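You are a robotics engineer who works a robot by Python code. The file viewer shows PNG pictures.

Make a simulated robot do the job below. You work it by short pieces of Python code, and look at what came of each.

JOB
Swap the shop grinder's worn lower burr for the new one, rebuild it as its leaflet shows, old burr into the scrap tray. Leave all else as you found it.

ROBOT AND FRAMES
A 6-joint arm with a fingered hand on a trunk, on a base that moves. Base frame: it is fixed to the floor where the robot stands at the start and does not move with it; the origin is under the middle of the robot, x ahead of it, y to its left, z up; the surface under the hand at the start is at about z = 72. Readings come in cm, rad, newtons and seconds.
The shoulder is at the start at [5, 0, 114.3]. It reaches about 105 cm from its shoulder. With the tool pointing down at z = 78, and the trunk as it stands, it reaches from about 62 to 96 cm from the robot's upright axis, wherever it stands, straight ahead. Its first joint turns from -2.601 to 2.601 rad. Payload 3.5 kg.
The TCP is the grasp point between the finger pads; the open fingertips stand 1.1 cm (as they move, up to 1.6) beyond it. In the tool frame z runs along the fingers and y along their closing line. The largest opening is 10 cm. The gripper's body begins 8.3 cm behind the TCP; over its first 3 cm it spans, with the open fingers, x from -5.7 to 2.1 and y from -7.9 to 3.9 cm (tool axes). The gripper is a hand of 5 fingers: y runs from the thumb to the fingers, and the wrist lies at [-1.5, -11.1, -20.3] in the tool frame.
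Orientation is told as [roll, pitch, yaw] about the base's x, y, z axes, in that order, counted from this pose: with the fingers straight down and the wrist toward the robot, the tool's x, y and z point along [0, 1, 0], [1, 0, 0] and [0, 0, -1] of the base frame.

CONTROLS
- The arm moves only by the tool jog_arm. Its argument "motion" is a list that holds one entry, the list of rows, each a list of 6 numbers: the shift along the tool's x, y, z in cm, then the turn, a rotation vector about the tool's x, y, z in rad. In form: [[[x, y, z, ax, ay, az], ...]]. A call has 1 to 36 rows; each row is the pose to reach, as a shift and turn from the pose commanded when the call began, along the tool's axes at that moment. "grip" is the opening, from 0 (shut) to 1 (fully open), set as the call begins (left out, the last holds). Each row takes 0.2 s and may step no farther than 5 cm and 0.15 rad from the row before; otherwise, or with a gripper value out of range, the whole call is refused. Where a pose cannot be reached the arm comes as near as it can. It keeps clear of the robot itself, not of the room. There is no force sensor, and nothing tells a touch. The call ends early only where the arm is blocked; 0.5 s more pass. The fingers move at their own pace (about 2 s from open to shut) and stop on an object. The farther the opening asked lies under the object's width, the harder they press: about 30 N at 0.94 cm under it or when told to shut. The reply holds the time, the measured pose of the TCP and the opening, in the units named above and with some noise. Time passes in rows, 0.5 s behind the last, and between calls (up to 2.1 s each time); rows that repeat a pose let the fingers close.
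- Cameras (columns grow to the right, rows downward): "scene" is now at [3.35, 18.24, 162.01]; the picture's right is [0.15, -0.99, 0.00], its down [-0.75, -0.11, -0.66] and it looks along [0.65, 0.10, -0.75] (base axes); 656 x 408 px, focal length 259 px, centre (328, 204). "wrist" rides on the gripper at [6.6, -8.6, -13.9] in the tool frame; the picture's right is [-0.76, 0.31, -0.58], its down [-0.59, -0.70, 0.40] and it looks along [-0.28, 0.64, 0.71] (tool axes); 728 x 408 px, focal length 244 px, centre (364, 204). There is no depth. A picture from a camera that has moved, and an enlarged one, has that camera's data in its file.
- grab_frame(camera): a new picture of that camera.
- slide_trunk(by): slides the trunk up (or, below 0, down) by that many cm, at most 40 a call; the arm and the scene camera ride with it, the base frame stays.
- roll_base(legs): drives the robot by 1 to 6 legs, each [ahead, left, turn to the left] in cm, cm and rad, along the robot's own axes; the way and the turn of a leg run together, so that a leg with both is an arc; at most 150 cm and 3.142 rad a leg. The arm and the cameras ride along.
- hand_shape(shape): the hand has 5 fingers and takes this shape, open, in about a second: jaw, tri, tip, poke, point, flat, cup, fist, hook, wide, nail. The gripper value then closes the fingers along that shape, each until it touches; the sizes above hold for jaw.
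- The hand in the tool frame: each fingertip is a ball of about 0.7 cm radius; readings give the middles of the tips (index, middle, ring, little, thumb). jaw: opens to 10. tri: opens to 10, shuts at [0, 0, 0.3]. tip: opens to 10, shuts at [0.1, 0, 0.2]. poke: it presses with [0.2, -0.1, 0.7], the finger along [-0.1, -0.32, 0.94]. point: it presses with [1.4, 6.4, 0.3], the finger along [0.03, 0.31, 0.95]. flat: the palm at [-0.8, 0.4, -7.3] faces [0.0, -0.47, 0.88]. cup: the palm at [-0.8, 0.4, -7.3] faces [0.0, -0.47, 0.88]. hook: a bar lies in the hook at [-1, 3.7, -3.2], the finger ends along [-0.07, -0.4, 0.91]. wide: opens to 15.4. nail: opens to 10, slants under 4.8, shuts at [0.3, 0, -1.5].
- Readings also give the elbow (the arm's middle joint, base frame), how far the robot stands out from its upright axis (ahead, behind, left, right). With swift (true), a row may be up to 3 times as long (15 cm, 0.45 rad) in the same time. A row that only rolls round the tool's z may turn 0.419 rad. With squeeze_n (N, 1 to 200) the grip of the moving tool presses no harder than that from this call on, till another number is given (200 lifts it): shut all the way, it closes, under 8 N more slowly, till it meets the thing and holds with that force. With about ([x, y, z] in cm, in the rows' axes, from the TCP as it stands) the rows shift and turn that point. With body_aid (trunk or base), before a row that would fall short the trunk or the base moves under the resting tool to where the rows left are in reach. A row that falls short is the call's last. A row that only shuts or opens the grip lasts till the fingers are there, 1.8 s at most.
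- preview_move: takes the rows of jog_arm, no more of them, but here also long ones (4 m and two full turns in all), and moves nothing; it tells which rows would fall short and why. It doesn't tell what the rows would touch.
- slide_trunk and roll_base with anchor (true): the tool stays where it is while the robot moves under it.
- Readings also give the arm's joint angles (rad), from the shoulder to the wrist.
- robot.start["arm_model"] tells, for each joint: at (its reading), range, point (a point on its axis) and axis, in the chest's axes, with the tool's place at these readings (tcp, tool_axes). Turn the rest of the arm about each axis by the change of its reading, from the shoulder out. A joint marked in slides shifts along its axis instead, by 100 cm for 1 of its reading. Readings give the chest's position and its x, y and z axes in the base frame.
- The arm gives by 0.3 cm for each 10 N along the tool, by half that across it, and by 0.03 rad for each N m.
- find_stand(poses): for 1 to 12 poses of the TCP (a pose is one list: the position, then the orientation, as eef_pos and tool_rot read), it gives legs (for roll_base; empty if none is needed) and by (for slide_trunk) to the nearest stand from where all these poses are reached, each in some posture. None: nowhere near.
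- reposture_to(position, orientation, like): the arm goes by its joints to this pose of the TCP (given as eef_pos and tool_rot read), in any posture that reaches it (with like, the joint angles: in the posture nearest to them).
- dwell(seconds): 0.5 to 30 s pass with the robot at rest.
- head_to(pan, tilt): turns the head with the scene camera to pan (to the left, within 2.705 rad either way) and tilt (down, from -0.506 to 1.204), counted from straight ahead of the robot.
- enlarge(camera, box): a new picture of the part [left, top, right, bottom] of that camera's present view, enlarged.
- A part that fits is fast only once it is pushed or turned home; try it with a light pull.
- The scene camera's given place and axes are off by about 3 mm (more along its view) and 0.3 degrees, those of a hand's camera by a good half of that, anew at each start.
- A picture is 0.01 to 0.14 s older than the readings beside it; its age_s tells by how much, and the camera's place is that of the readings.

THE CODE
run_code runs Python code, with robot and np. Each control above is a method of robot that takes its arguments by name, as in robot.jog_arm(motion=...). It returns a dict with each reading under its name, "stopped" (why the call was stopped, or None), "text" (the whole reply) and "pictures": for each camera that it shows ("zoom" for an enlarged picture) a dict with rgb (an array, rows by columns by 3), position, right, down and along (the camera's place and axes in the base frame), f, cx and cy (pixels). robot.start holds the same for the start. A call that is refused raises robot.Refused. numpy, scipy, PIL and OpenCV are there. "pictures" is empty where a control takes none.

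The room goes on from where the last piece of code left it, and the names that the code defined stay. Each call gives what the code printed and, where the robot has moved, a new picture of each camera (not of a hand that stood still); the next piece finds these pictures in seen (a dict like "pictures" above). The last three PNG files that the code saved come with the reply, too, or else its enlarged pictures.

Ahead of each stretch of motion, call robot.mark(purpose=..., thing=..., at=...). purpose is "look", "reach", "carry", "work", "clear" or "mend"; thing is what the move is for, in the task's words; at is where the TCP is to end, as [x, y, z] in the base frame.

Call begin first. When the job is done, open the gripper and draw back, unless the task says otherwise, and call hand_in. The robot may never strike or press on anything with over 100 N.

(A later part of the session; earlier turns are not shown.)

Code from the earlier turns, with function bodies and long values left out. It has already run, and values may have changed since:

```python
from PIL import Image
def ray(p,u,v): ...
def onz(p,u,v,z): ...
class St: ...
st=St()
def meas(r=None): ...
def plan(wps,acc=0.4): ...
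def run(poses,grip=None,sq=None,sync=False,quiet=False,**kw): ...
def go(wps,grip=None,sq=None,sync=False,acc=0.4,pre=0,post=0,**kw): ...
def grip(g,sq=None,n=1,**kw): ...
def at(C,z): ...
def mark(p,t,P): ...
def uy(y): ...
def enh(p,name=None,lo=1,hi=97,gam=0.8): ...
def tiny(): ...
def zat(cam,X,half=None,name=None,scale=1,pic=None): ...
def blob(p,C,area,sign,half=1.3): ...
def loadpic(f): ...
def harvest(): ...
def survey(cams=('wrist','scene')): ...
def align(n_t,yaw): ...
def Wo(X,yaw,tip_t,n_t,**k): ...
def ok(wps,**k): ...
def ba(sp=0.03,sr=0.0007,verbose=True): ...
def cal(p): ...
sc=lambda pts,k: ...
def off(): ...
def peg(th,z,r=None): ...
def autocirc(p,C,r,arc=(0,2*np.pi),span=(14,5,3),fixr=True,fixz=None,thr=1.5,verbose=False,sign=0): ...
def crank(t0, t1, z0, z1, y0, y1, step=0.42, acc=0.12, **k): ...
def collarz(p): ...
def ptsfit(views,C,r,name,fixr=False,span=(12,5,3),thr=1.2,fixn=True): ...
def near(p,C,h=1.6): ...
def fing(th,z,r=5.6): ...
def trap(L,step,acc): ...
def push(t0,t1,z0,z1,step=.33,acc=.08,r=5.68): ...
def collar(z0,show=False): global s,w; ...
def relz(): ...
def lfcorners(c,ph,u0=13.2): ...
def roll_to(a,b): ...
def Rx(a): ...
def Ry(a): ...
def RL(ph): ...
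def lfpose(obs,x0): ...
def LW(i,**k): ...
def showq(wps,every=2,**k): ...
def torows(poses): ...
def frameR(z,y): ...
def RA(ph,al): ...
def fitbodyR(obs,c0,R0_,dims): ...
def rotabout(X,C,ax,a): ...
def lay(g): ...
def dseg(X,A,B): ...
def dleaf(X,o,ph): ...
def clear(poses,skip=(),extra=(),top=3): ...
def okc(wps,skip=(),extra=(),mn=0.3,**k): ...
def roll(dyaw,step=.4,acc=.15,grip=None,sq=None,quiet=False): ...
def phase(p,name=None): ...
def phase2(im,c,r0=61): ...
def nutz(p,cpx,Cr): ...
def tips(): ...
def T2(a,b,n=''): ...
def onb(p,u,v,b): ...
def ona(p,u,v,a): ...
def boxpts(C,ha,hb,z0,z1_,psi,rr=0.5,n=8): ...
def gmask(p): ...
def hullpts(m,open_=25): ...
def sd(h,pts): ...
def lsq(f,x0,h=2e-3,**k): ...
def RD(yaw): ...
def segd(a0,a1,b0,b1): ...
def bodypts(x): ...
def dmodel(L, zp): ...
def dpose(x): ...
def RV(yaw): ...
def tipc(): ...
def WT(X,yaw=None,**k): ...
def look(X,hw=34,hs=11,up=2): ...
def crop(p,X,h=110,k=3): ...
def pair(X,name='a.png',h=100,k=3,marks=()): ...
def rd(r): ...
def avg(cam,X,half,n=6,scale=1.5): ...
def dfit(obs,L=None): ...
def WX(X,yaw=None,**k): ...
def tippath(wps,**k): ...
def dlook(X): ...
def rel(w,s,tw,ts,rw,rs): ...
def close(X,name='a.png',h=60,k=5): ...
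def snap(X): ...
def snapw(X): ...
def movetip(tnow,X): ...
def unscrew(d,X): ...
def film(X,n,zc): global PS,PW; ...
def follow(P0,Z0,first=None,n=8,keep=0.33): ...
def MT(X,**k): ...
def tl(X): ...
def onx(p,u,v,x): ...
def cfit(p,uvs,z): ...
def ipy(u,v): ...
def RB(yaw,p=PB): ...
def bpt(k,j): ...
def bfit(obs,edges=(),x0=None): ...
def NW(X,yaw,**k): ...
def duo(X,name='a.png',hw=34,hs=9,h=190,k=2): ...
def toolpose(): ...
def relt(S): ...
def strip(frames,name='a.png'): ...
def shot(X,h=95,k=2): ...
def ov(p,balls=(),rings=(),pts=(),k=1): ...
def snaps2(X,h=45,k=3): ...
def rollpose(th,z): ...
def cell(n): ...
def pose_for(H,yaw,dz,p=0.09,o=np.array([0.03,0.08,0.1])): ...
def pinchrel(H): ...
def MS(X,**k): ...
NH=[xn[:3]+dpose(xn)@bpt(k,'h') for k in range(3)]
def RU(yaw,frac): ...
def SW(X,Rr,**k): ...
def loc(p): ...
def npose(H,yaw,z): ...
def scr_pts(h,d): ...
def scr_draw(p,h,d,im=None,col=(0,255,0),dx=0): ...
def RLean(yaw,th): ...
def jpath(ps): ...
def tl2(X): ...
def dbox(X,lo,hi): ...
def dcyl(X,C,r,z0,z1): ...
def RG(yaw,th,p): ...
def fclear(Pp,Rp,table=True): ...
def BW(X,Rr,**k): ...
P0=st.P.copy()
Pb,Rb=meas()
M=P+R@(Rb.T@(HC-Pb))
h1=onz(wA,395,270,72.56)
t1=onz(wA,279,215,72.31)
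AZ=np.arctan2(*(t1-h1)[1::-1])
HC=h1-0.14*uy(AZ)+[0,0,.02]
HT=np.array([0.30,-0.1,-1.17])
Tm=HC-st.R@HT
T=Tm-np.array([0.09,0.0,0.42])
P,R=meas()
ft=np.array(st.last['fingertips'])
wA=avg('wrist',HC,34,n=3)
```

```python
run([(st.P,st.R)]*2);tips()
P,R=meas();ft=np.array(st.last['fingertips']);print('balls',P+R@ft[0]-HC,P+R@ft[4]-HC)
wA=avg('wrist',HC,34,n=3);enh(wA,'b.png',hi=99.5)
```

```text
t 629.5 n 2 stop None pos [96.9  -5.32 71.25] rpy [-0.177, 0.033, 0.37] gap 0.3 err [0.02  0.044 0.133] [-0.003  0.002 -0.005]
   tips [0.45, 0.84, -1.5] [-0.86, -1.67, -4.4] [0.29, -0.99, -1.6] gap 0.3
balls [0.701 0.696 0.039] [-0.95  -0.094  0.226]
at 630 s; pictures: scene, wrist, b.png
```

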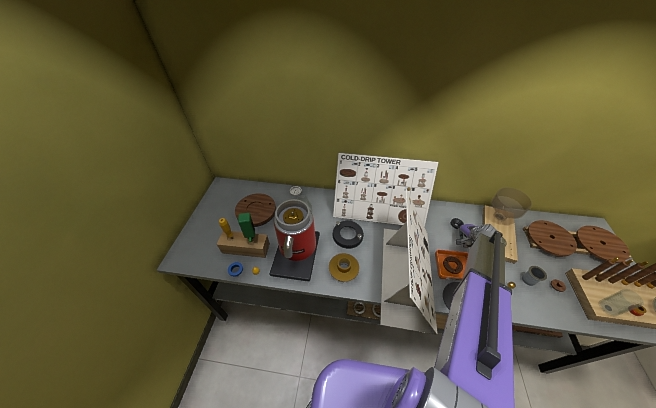

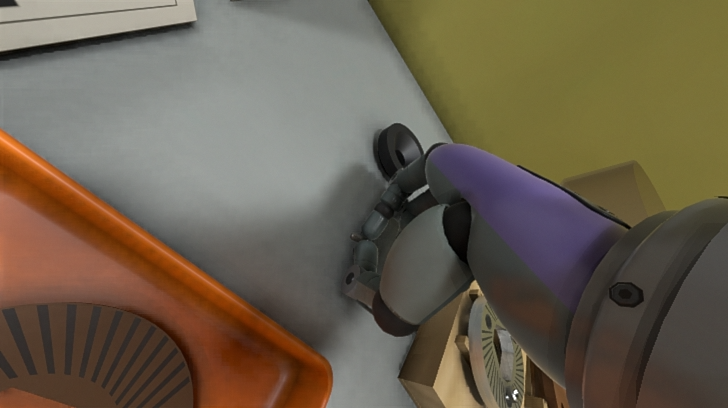

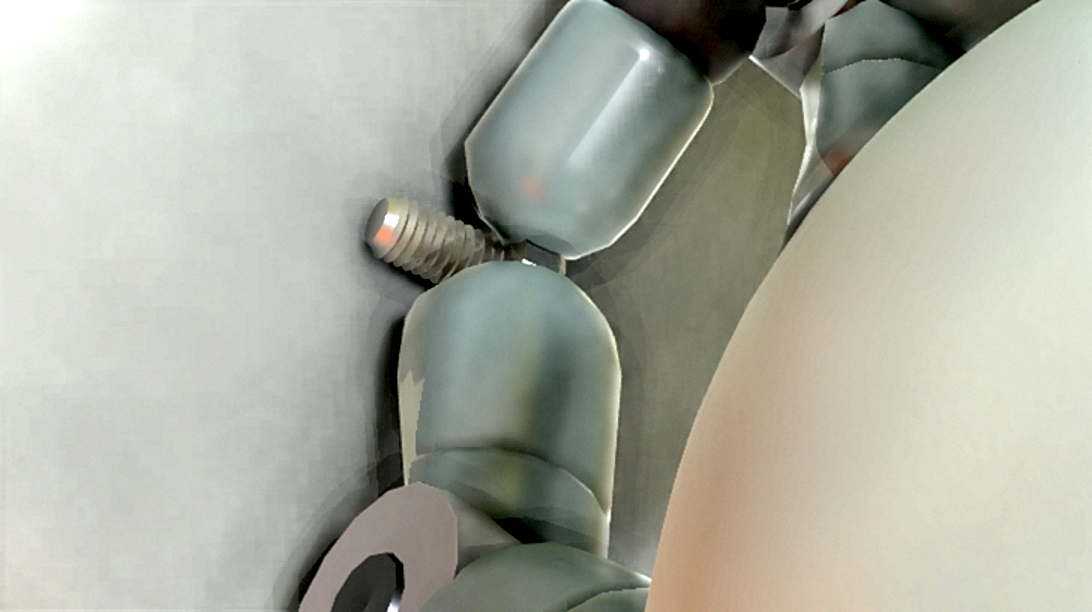

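```python
P0=st.P.copy();mark('carry','burr screw',at(NH[2],76.5));Pb,Rb=meas()
run([(P0+[0,0,z],st.R) for z in (.5,1.2,1.9)]);tips();P,R=meas();M=P+R@(Rb.T@(HC-Pb))
wA=avg('wrist',M,34,n=3);enh(wA,'b.png',hi=99.5)
```

```text
t 630.6 n 3 stop None pos [96.94 -5.42 72.95] rpy [-0.177, 0.035, 0.37] gap 0.14 err [ 0.06  -0.056 -0.067] [-0.004  0.004 -0.005]
   tips [0.46, 0.73, -1.57] [-0.81, -1.54, -4.21] [0.28, -0.98, -1.54] gap 0.14
at 631 s; pictures: scene, wrist, b.png
```

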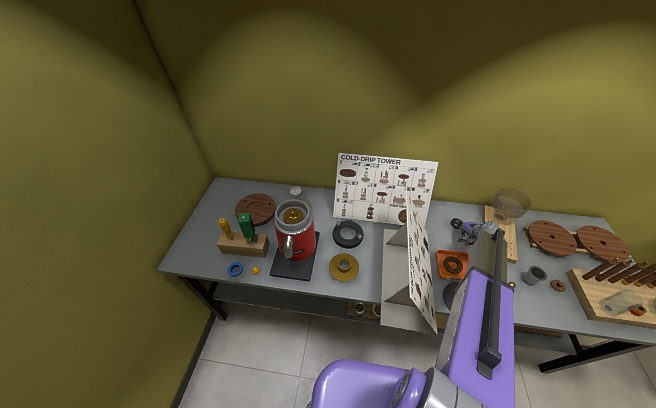

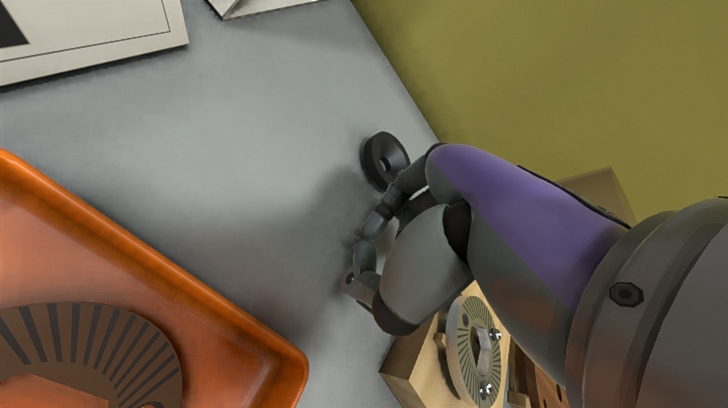

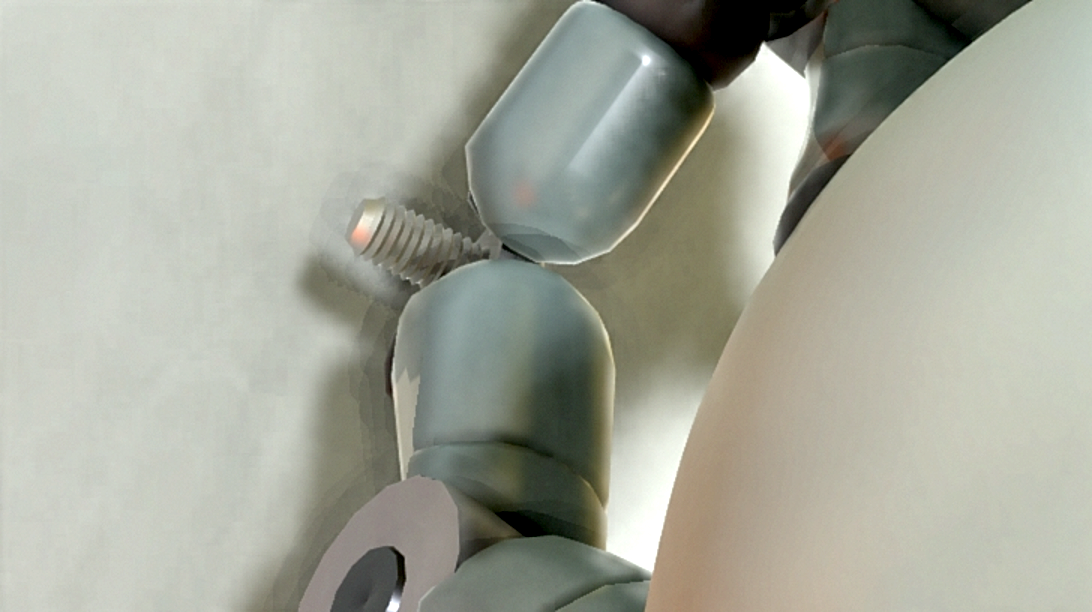

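```python
o_,d_=ray(wA,372,228);o_,d_=R.T@(o_-P),R.T@d_
# tip before the lift, on the table
Pq=Pb+Rb@o_;dq=Rb@d_;tb=Rb.T@(Pq+dq*(72.31-Pq[2])/dq[2]-Pb);print('tip before',tb)
o_,d_=ray(wA,354,228);o_,d_=R.T@(o_-P),R.T@d_
for y_ in (-.3,-.15,0,.15): print(np.round(o_+d_*(y_-o_[1])/d_[1],2))
o2,d2=ray(wA,478,282);o2,d2=R.T@(o2-P),R.T@d2;hU=o2+d2*(-0.12-o2[1])/d2[1];print('underside',hU)
q=o_-hU;bb=q@d_;print('closest',np.sqrt(q@q-bb*bb))
for L in (1.05,1.1,1.15):
    disc=bb*bb-(q@q-L*L)
    if disc>0: print(L,[np.round(o_+d_*(-bb+sg*np.sqrt(disc)),2) for sg in (-1,1)])
a=crop(wA,P+R@np.array([.8,-.1,-1.1]),150,3);tT=o_+d_*(-0.05-o_[1])/d_[1];SD=(tT-hU)/np.linalg.norm(tT-hU);Image.fromarray(scr_draw(a,P+R@(tT-1.45*SD),R@SD)).save('b.png');print(tT,SD)
```

```text
tip before [ 1.475 -0.546 -1.323]
[ 1.4  -0.3  -0.81]
[ 1.31 -0.15 -0.59]
[ 1.22  0.   -0.36]
[ 1.13  0.15 -0.13]
underside [ 0.349 -0.12  -0.912]
closest 1.0152835239449571
1.05 [array([ 1.38, -0.26, -0.75]), array([ 1.21,  0.02, -0.33])]
1.1 [array([ 1.43, -0.34, -0.88]), array([ 1.16,  0.1 , -0.21])]
1.15 [array([ 1.46, -0.4 , -0.97]), array([ 1.13,  0.16, -0.11])]
[ 1.252 -0.05  -0.433] [0.881 0.068 0.468]
at 631 s; pictures: b.png
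```

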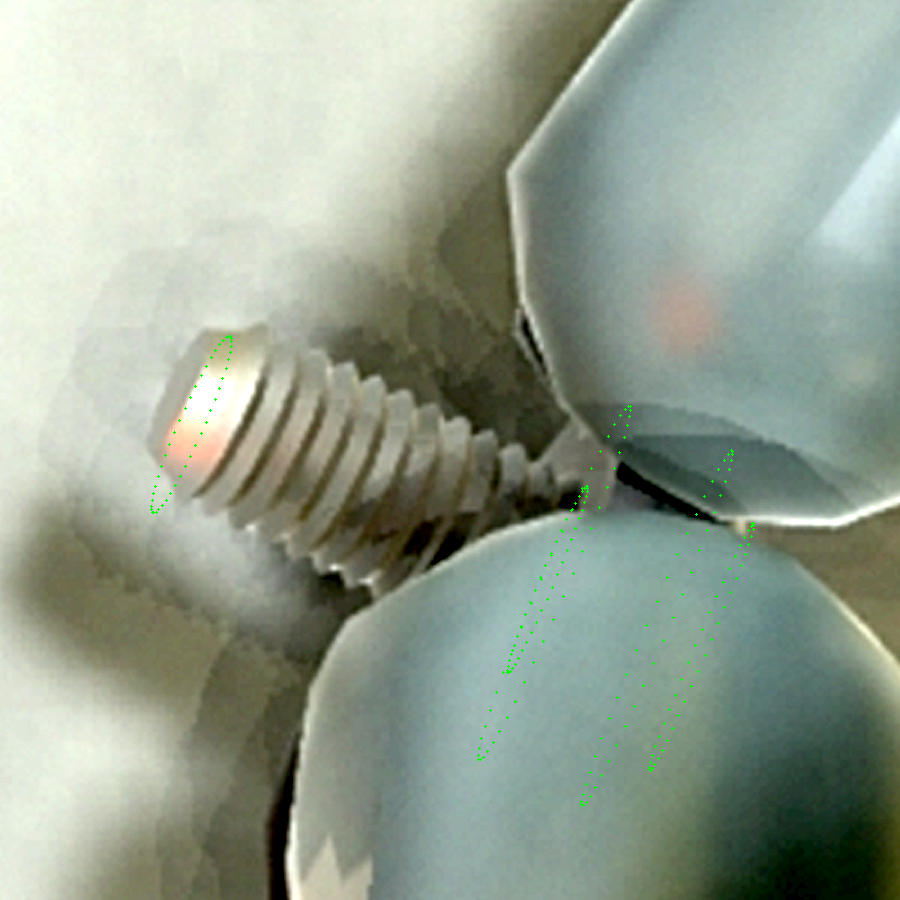

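```python
X=P+R@np.array([1.42,-.33,-.86]);sB=avg('scene',X,11,n=8);b=crop(sB,X,70,5);Image.fromarray(ov(b,pts=[P+R@(o_+d_*(y_-o_[1])/d_[1]) for y_ in (-.6,-.33,-.05)])).save('s.png')
```

```text
at 631 s; pictures: s.png
```

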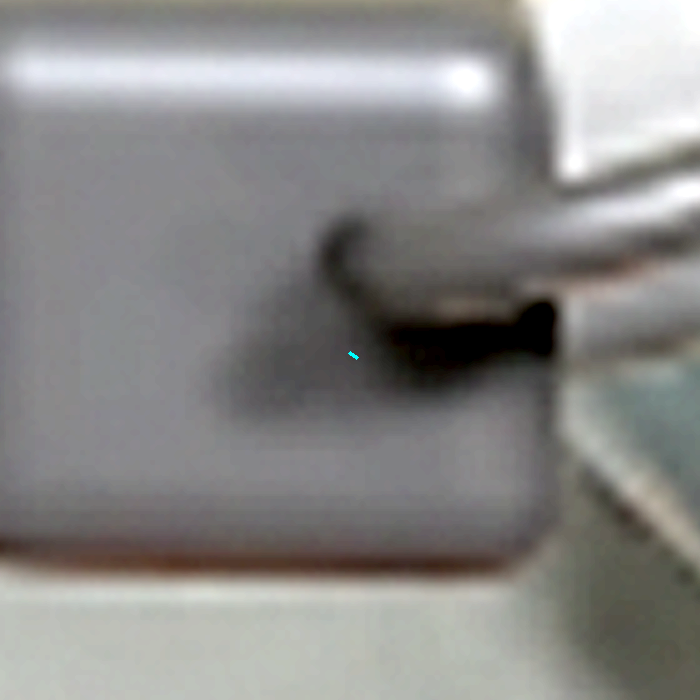

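```python
STIP=np.array([1.40,-.29,-.81]);SD=np.array([.99,-.16,.095]);Rr=RG(-0.05,np.radians(65),0);print(Rr@SD)
ON=np.array([0.04,-0.05,0.1]);N2=NH[2]+0.10*uy(1.52)-0.05*uy(-0.05);t_=P+R@STIP
wps=[SW(t_+[0.8,-2.0,3.8],RG(0.22,np.radians(30),0.02),v=3,b=3),SW(at(N2,77.7)+[-.3,.8,0],Rr,v=3,b=1.0),SW(at(N2,76.85),Rr,v=1.1)]
ps=plan(wps,0.45);print(len(ps),sorted([fclear(*q) for q in ps])[:3]);clear(ps+plan([SW(at(N2,75.85),Rr)])[-1:],skip=(('tips','table'),));assert ok(wps+[SW(at(N2,75.85),Rr)],acc=0.45)
print([np.round(p_+r_@STIP,1) for p_,r_ in ps]);print('cam',SW(at(N2,75.85),Rr)['P']+Rr@[6.6,-8.6,-13.9])
jpath(ps)
```

```text
[-0.143  0.34  -0.937]
11 [(np.float64(1.5767088532847864), 'tIP', 'burr'), (np.float64(2.200917235947454), 'iDIP', 'burr'), (np.float64(2.5975286856140882), 'tIP', 'table')]
clear: [(('cam', 'table'), 2.1, 12), (('arm', 'leafF'), 3.8, 12), (('thMCP', 'table'), 5.0, 1)]
[array([96.1, -4.2, 73.8]), array([96.3, -4.6, 74.6]), array([96.6, -5.3, 75.9]), array([96.9, -6.1, 77. ]), array([97.4, -7.3, 77.3]), array([97.9, -8.7, 77.3]), array([ 98.4, -10.1,  77.4]), array([ 98.9, -11.6,  77.5]), array([ 99.2, -12.6,  77.6]), array([ 99.5, -13.4,  77.3]), array([ 99.7, -13.9,  76.8])]
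cam [92.076  0.569 76.569]
[96.9 -5.5 73.3] [ 0.47  1.18  0.    0.22  0.33 -0.58 -0.86]
[97.1 -6.  74.2] [ 0.46  1.19  0.    0.22  0.19 -0.53 -0.74]
[97.3 -6.7 75.6] [ 0.43  1.19  0.    0.21 -0.08 -0.47 -0.51]
[97.5 -7.6 76.9] [ 0.39  1.19  0.    0.2  -0.41 -0.45 -0.22]
[97.9 -8.9 77.5] [ 0.37  1.18  0.    0.2  -0.74 -0.48  0.06]
[ 98.3 -10.2  77.7] [ 0.35  1.17  0.    0.21 -1.01 -0.53  0.28]
[ 98.7 -11.6  78. ] [ 0.33  1.16  0.    0.23 -1.22 -0.62  0.43]
[ 99.2 -13.   78.3] [ 0.32  1.14  0.    0.24 -1.38 -0.72  0.52]
[ 99.5 -14.   78.4] [ 0.31  1.13  0.    0.26 -1.47 -0.79  0.56]
[ 99.7 -14.7  78.2] [ 0.31  1.12  0.    0.27 -1.51 -0.82  0.58]
[ 99.9 -15.2  77.7] [ 0.32  1.12  0.    0.27 -1.52 -0.81  0.58]
at 631 s; pictures: scene, wrist
```

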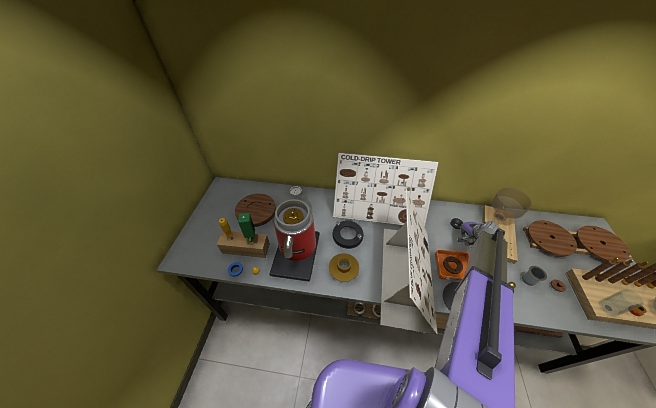

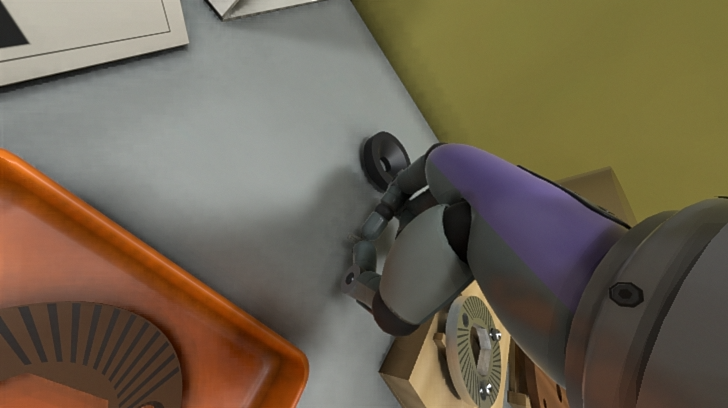

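```python
w1_=[SW(t_+[0.6,-1.0,1.7],RG(0.18,np.radians(36),0.015),v=3)]
mark('carry','burr screw',SW(at(N2,75.85),Rr)['P']);go(w1_,acc=0.5);tips()
P,R=meas();wA=avg('wrist',P+R@np.array([.8,-.1,-1.1]),34,n=3);a=crop(wA,P+R@np.array([.8,-.1,-1.1]),150,3);Image.fromarray(scr_draw(a,P+R@(STIP-1.45*SD),R@SD)).save('b.png')
```

```text
t 632.3 n 6 stop None pos [97.2  -6.49 75.42] rpy [-0.632, 0.012, 0.173] gap 0.02 err [-0.06   0.095  0.145] [-0.004 -0.001  0.002]
   tips [0.56, 0.68, -1.56] [-0.8, -1.53, -4.55] [0.3, -0.95, -1.53] gap 0.02
at 632 s; pictures: scene, wrist, b.png
```

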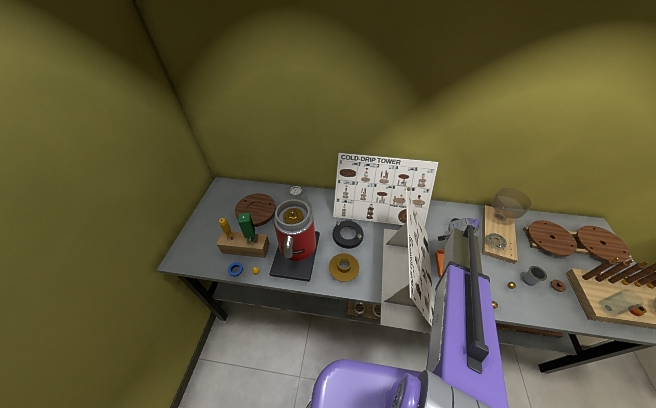

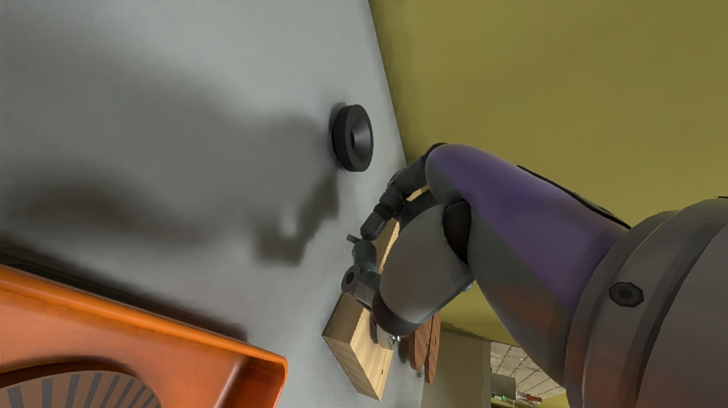

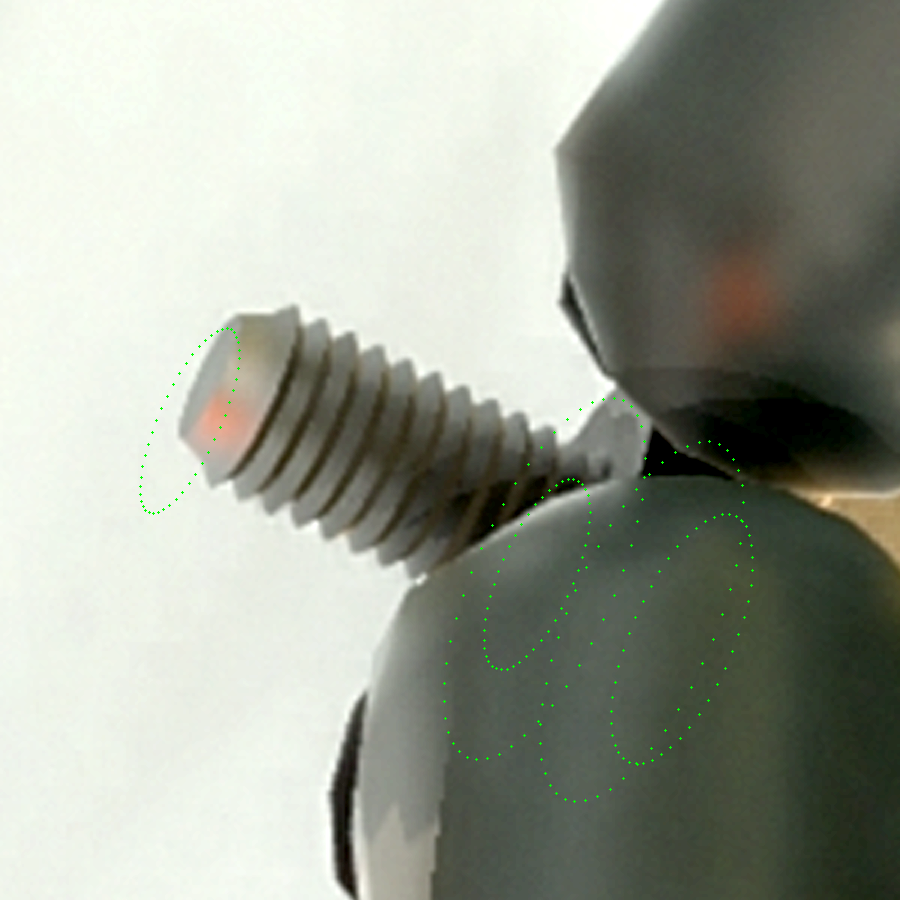

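```python
STIP=np.array([1.42,-.26,-.83]);t_=P+R@STIP
wps=[SW(t_+[1.2,-3.2,2.2],RG(0.06,np.radians(52),0.01),v=3,b=2.5),SW(at(N2,77.6)+[-.25,.7,0],Rr,v=3,b=1.0),SW(at(N2,76.85),Rr,v=1.1)]
ps=plan(wps,0.45);print([np.round(p_+r_@STIP,1) for p_,r_ in ps]);assert ok(wps,acc=0.45)
go(wps,acc=0.45);tips()
P,R=meas();X=at(N2,76.9);wA=avg('wrist',X,34,n=4);a=crop(wA,X,200,2);sB=avg('scene',X,11,n=5);b=crop(sB,X,200,2)
Image.fromarray(np.hstack([ov(a,rings=[(NH[2],.55)],pts=[P+R@STIP]),ov(b,rings=[(NH[2],.55)],pts=[P+R@STIP])])).save('b.png');b=dict(b);b['cx']+=800
```

```text
[array([96.8, -5.3, 75.3]), array([97.2, -6.2, 76. ]), array([97.6, -7.6, 77. ]), array([98.4, -9.9, 77.4]), array([ 99.1, -12.1,  77.5]), array([ 99.5, -13.4,  77.3]), array([ 99.7, -13.9,  76.8])]
t 634.3 n 7 stop None pos [ 99.76 -15.4   77.83] rpy [-1.139, 0.005, -0.052] gap 0.0 err [-0.105 -0.146  0.144] [-0.004  0.005 -0.002]
   tips [0.56, 0.68, -1.56] [-0.83, -1.42, -4.26] [0.3, -0.95, -1.53] gap 0.0
at 634 s; pictures: scene, wrist, b.png
```

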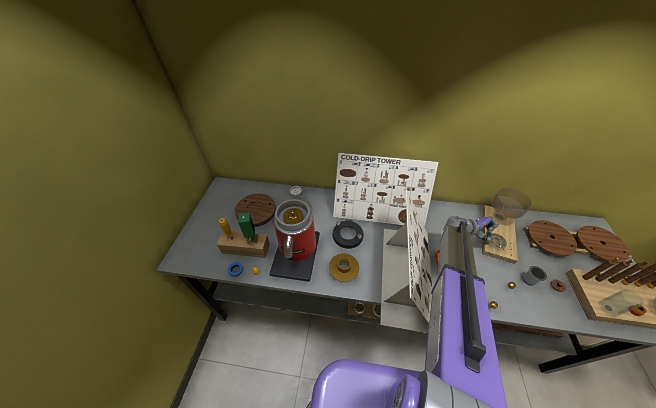

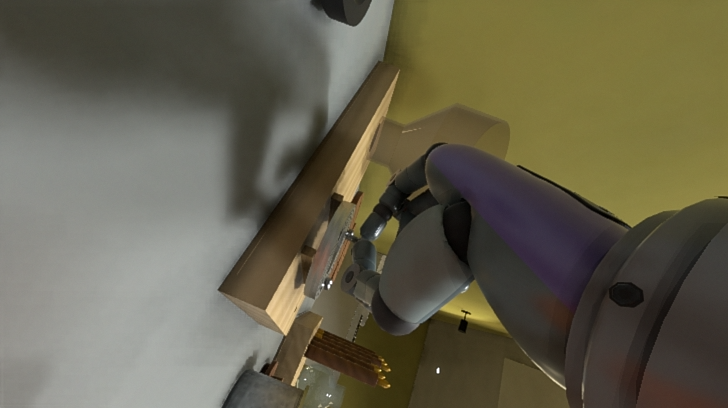

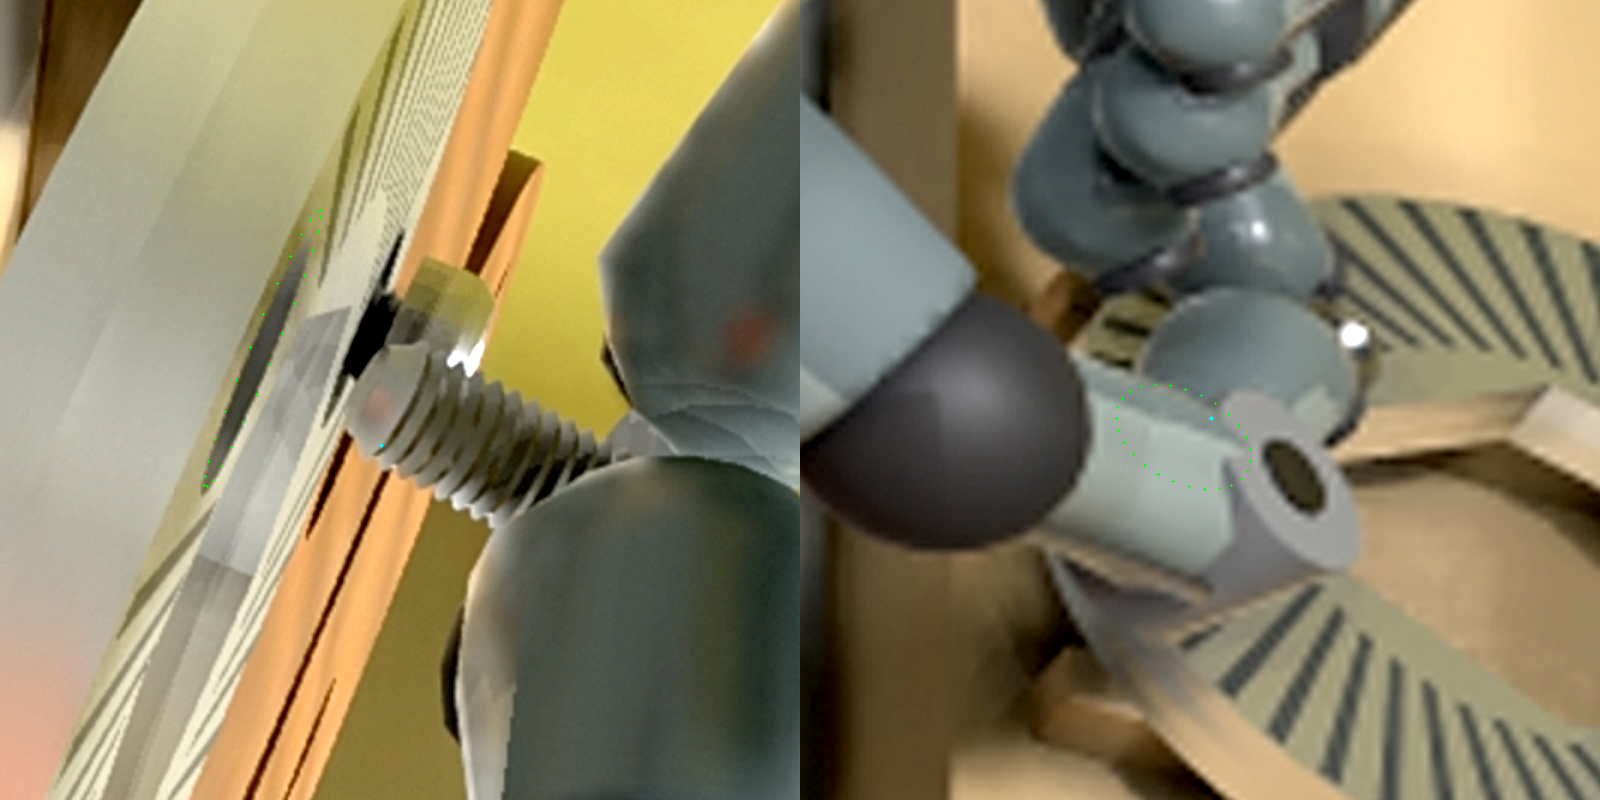

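```python
o_,d_=ray(a,368,389);t0=P+R@STIP;t2=o_+d_*((t0-o_)@d_);hole=onz(a,258,368,76.37);oh,dh=ray(a,258,368);hole=oh+dh*((NH[2]-oh)@dh);print(t2,hole,t2-hole,d_)
dW=R@SD;b2=crop(sB,X,70,5);ims=[]
for s_ in (-.2,0,.2):
    ims.append(scr_draw(b2,t2+s_*d_-1.45*dW,dW)[:500,200:700])
Image.fromarray(np.hstack(ims)).save('b.png')
```

```text
[ 99.714 -13.951  76.769] [ 99.692 -14.079  76.355] [0.022 0.128 0.414] [ 0.476 -0.877 -0.058]
at 634 s; pictures: b.png
```

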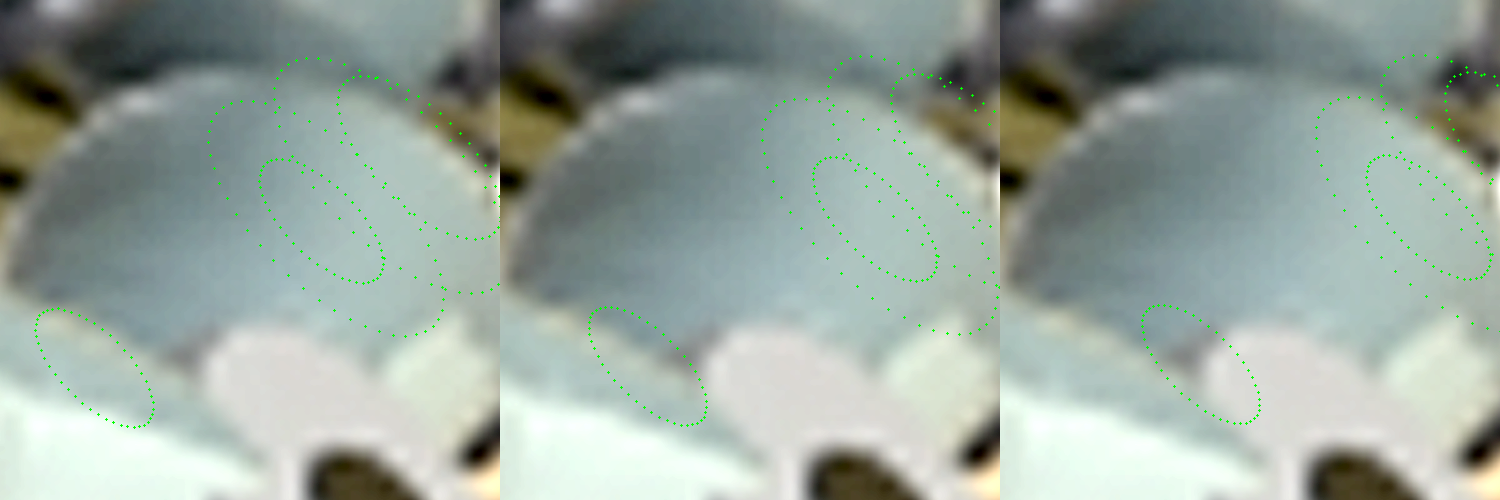

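```python
P0=st.P+np.array([-0.10,0.06,0]);mark('carry','burr screw',P0-[0,0,.9])
run([(P0+[0,0,z],st.R) for z in (-.15,-.45,-.75,-.9)]);tips();Pn,Rn_=meas();print('tip-hole',t2+(Pn-P)-hole)
wA=avg('wrist',X,34,n=4);a=crop(wA,X,200,2);sB=avg('scene',X,11,n=5);b=crop(sB,X,200,2)
Image.fromarray(np.hstack([ov(a,rings=[(hole,.55)]),ov(b,rings=[(hole,.55)])])).save('b.png');b=dict(b);b['cx']+=800
```

```text
t 635.4 n 4 stop None pos [ 99.77 -15.21  76.98] rpy [-1.139, 0.005, -0.052] gap 0.0 err [ 0.005 -0.016  0.194] [-0.004  0.005 -0.002]
   tips [0.56, 0.68, -1.56] [-0.77, -1.32, -4.23] [0.3, -0.95, -1.53] gap 0.0
tip-hole [ 0.032  0.318 -0.436]
at 635 s; pictures: scene, wrist, b.png
```

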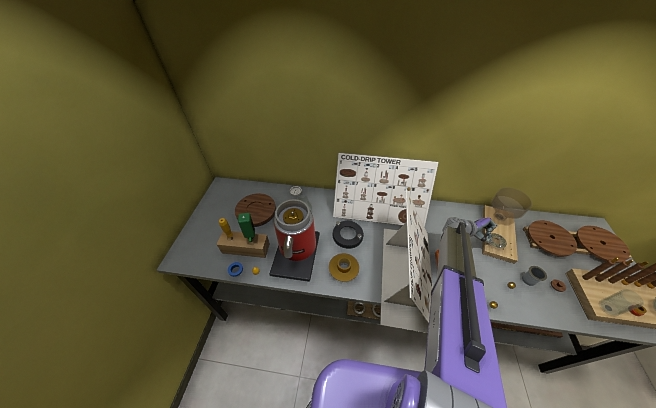

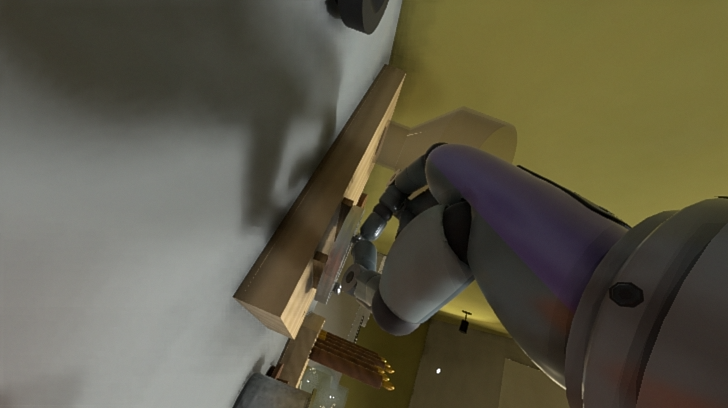

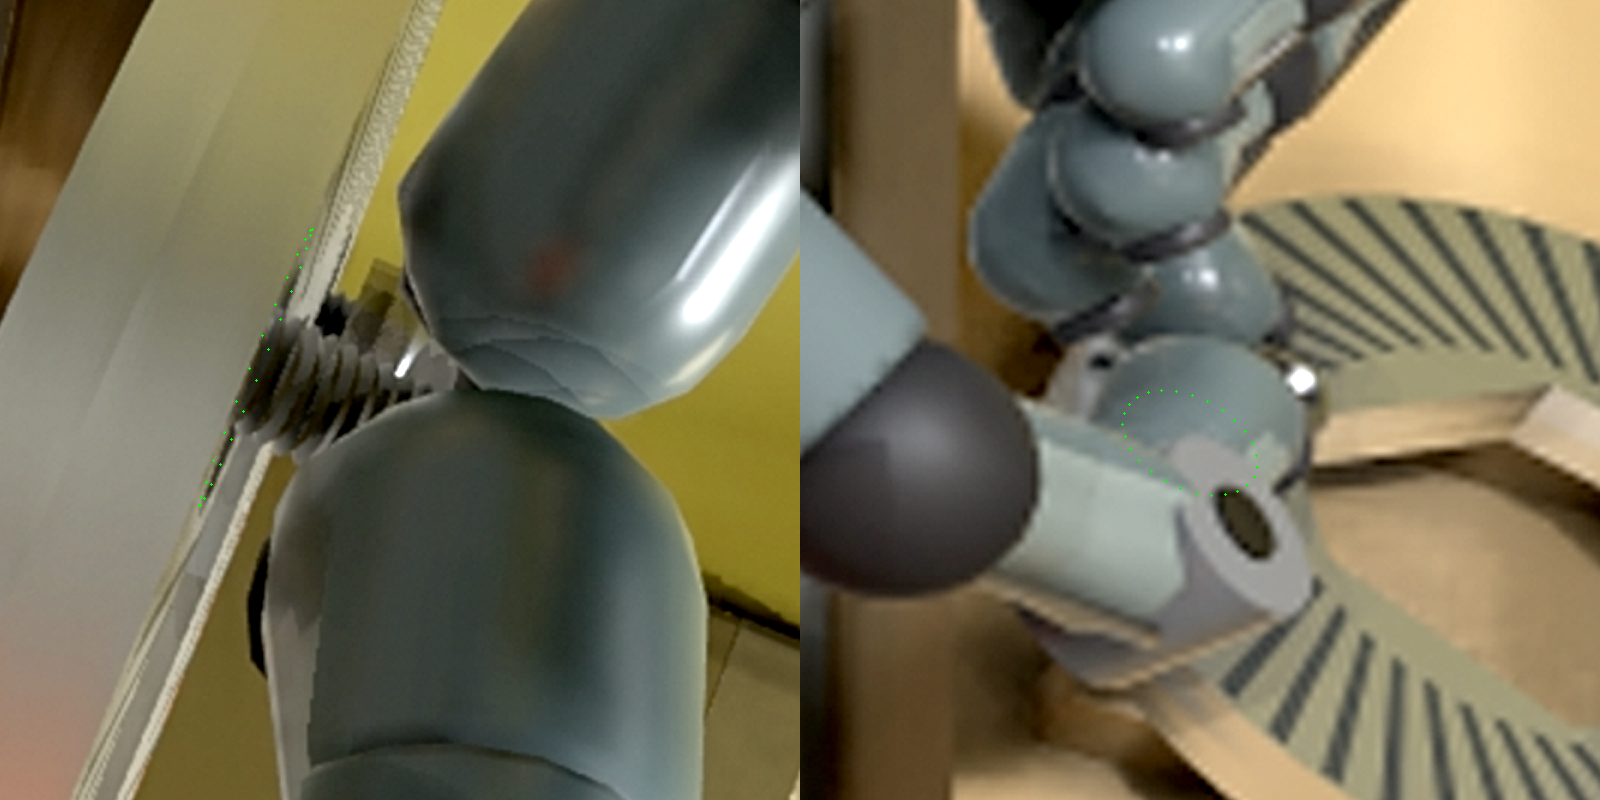

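```python
mark('clear','burr screw',st.P+[0,0,2]);grip(0.16,n=1);tips()
wA=avg('wrist',X,34,n=4);a=crop(wA,X,200,2);sB=avg('scene',X,11,n=5);b=crop(sB,X,200,2)
Image.fromarray(np.hstack([ov(a,rings=[(hole,.55)]),ov(b,rings=[(hole,.55)])])).save('b.png');b=dict(b);b['cx']+=800
```

```text
t 636.8 n 1 stop None pos [ 99.76 -15.2   76.97] rpy [-1.139, 0.005, -0.052] gap 1.73 err [-0.005 -0.006  0.184] [-0.004  0.005 -0.002]
   tips [0.24, 1.62, -1.33] [-0.82, -1.12, -3.3] [0.26, -1.56, -1.47] gap 1.73
at 637 s; pictures: scene, wrist, b.png
```

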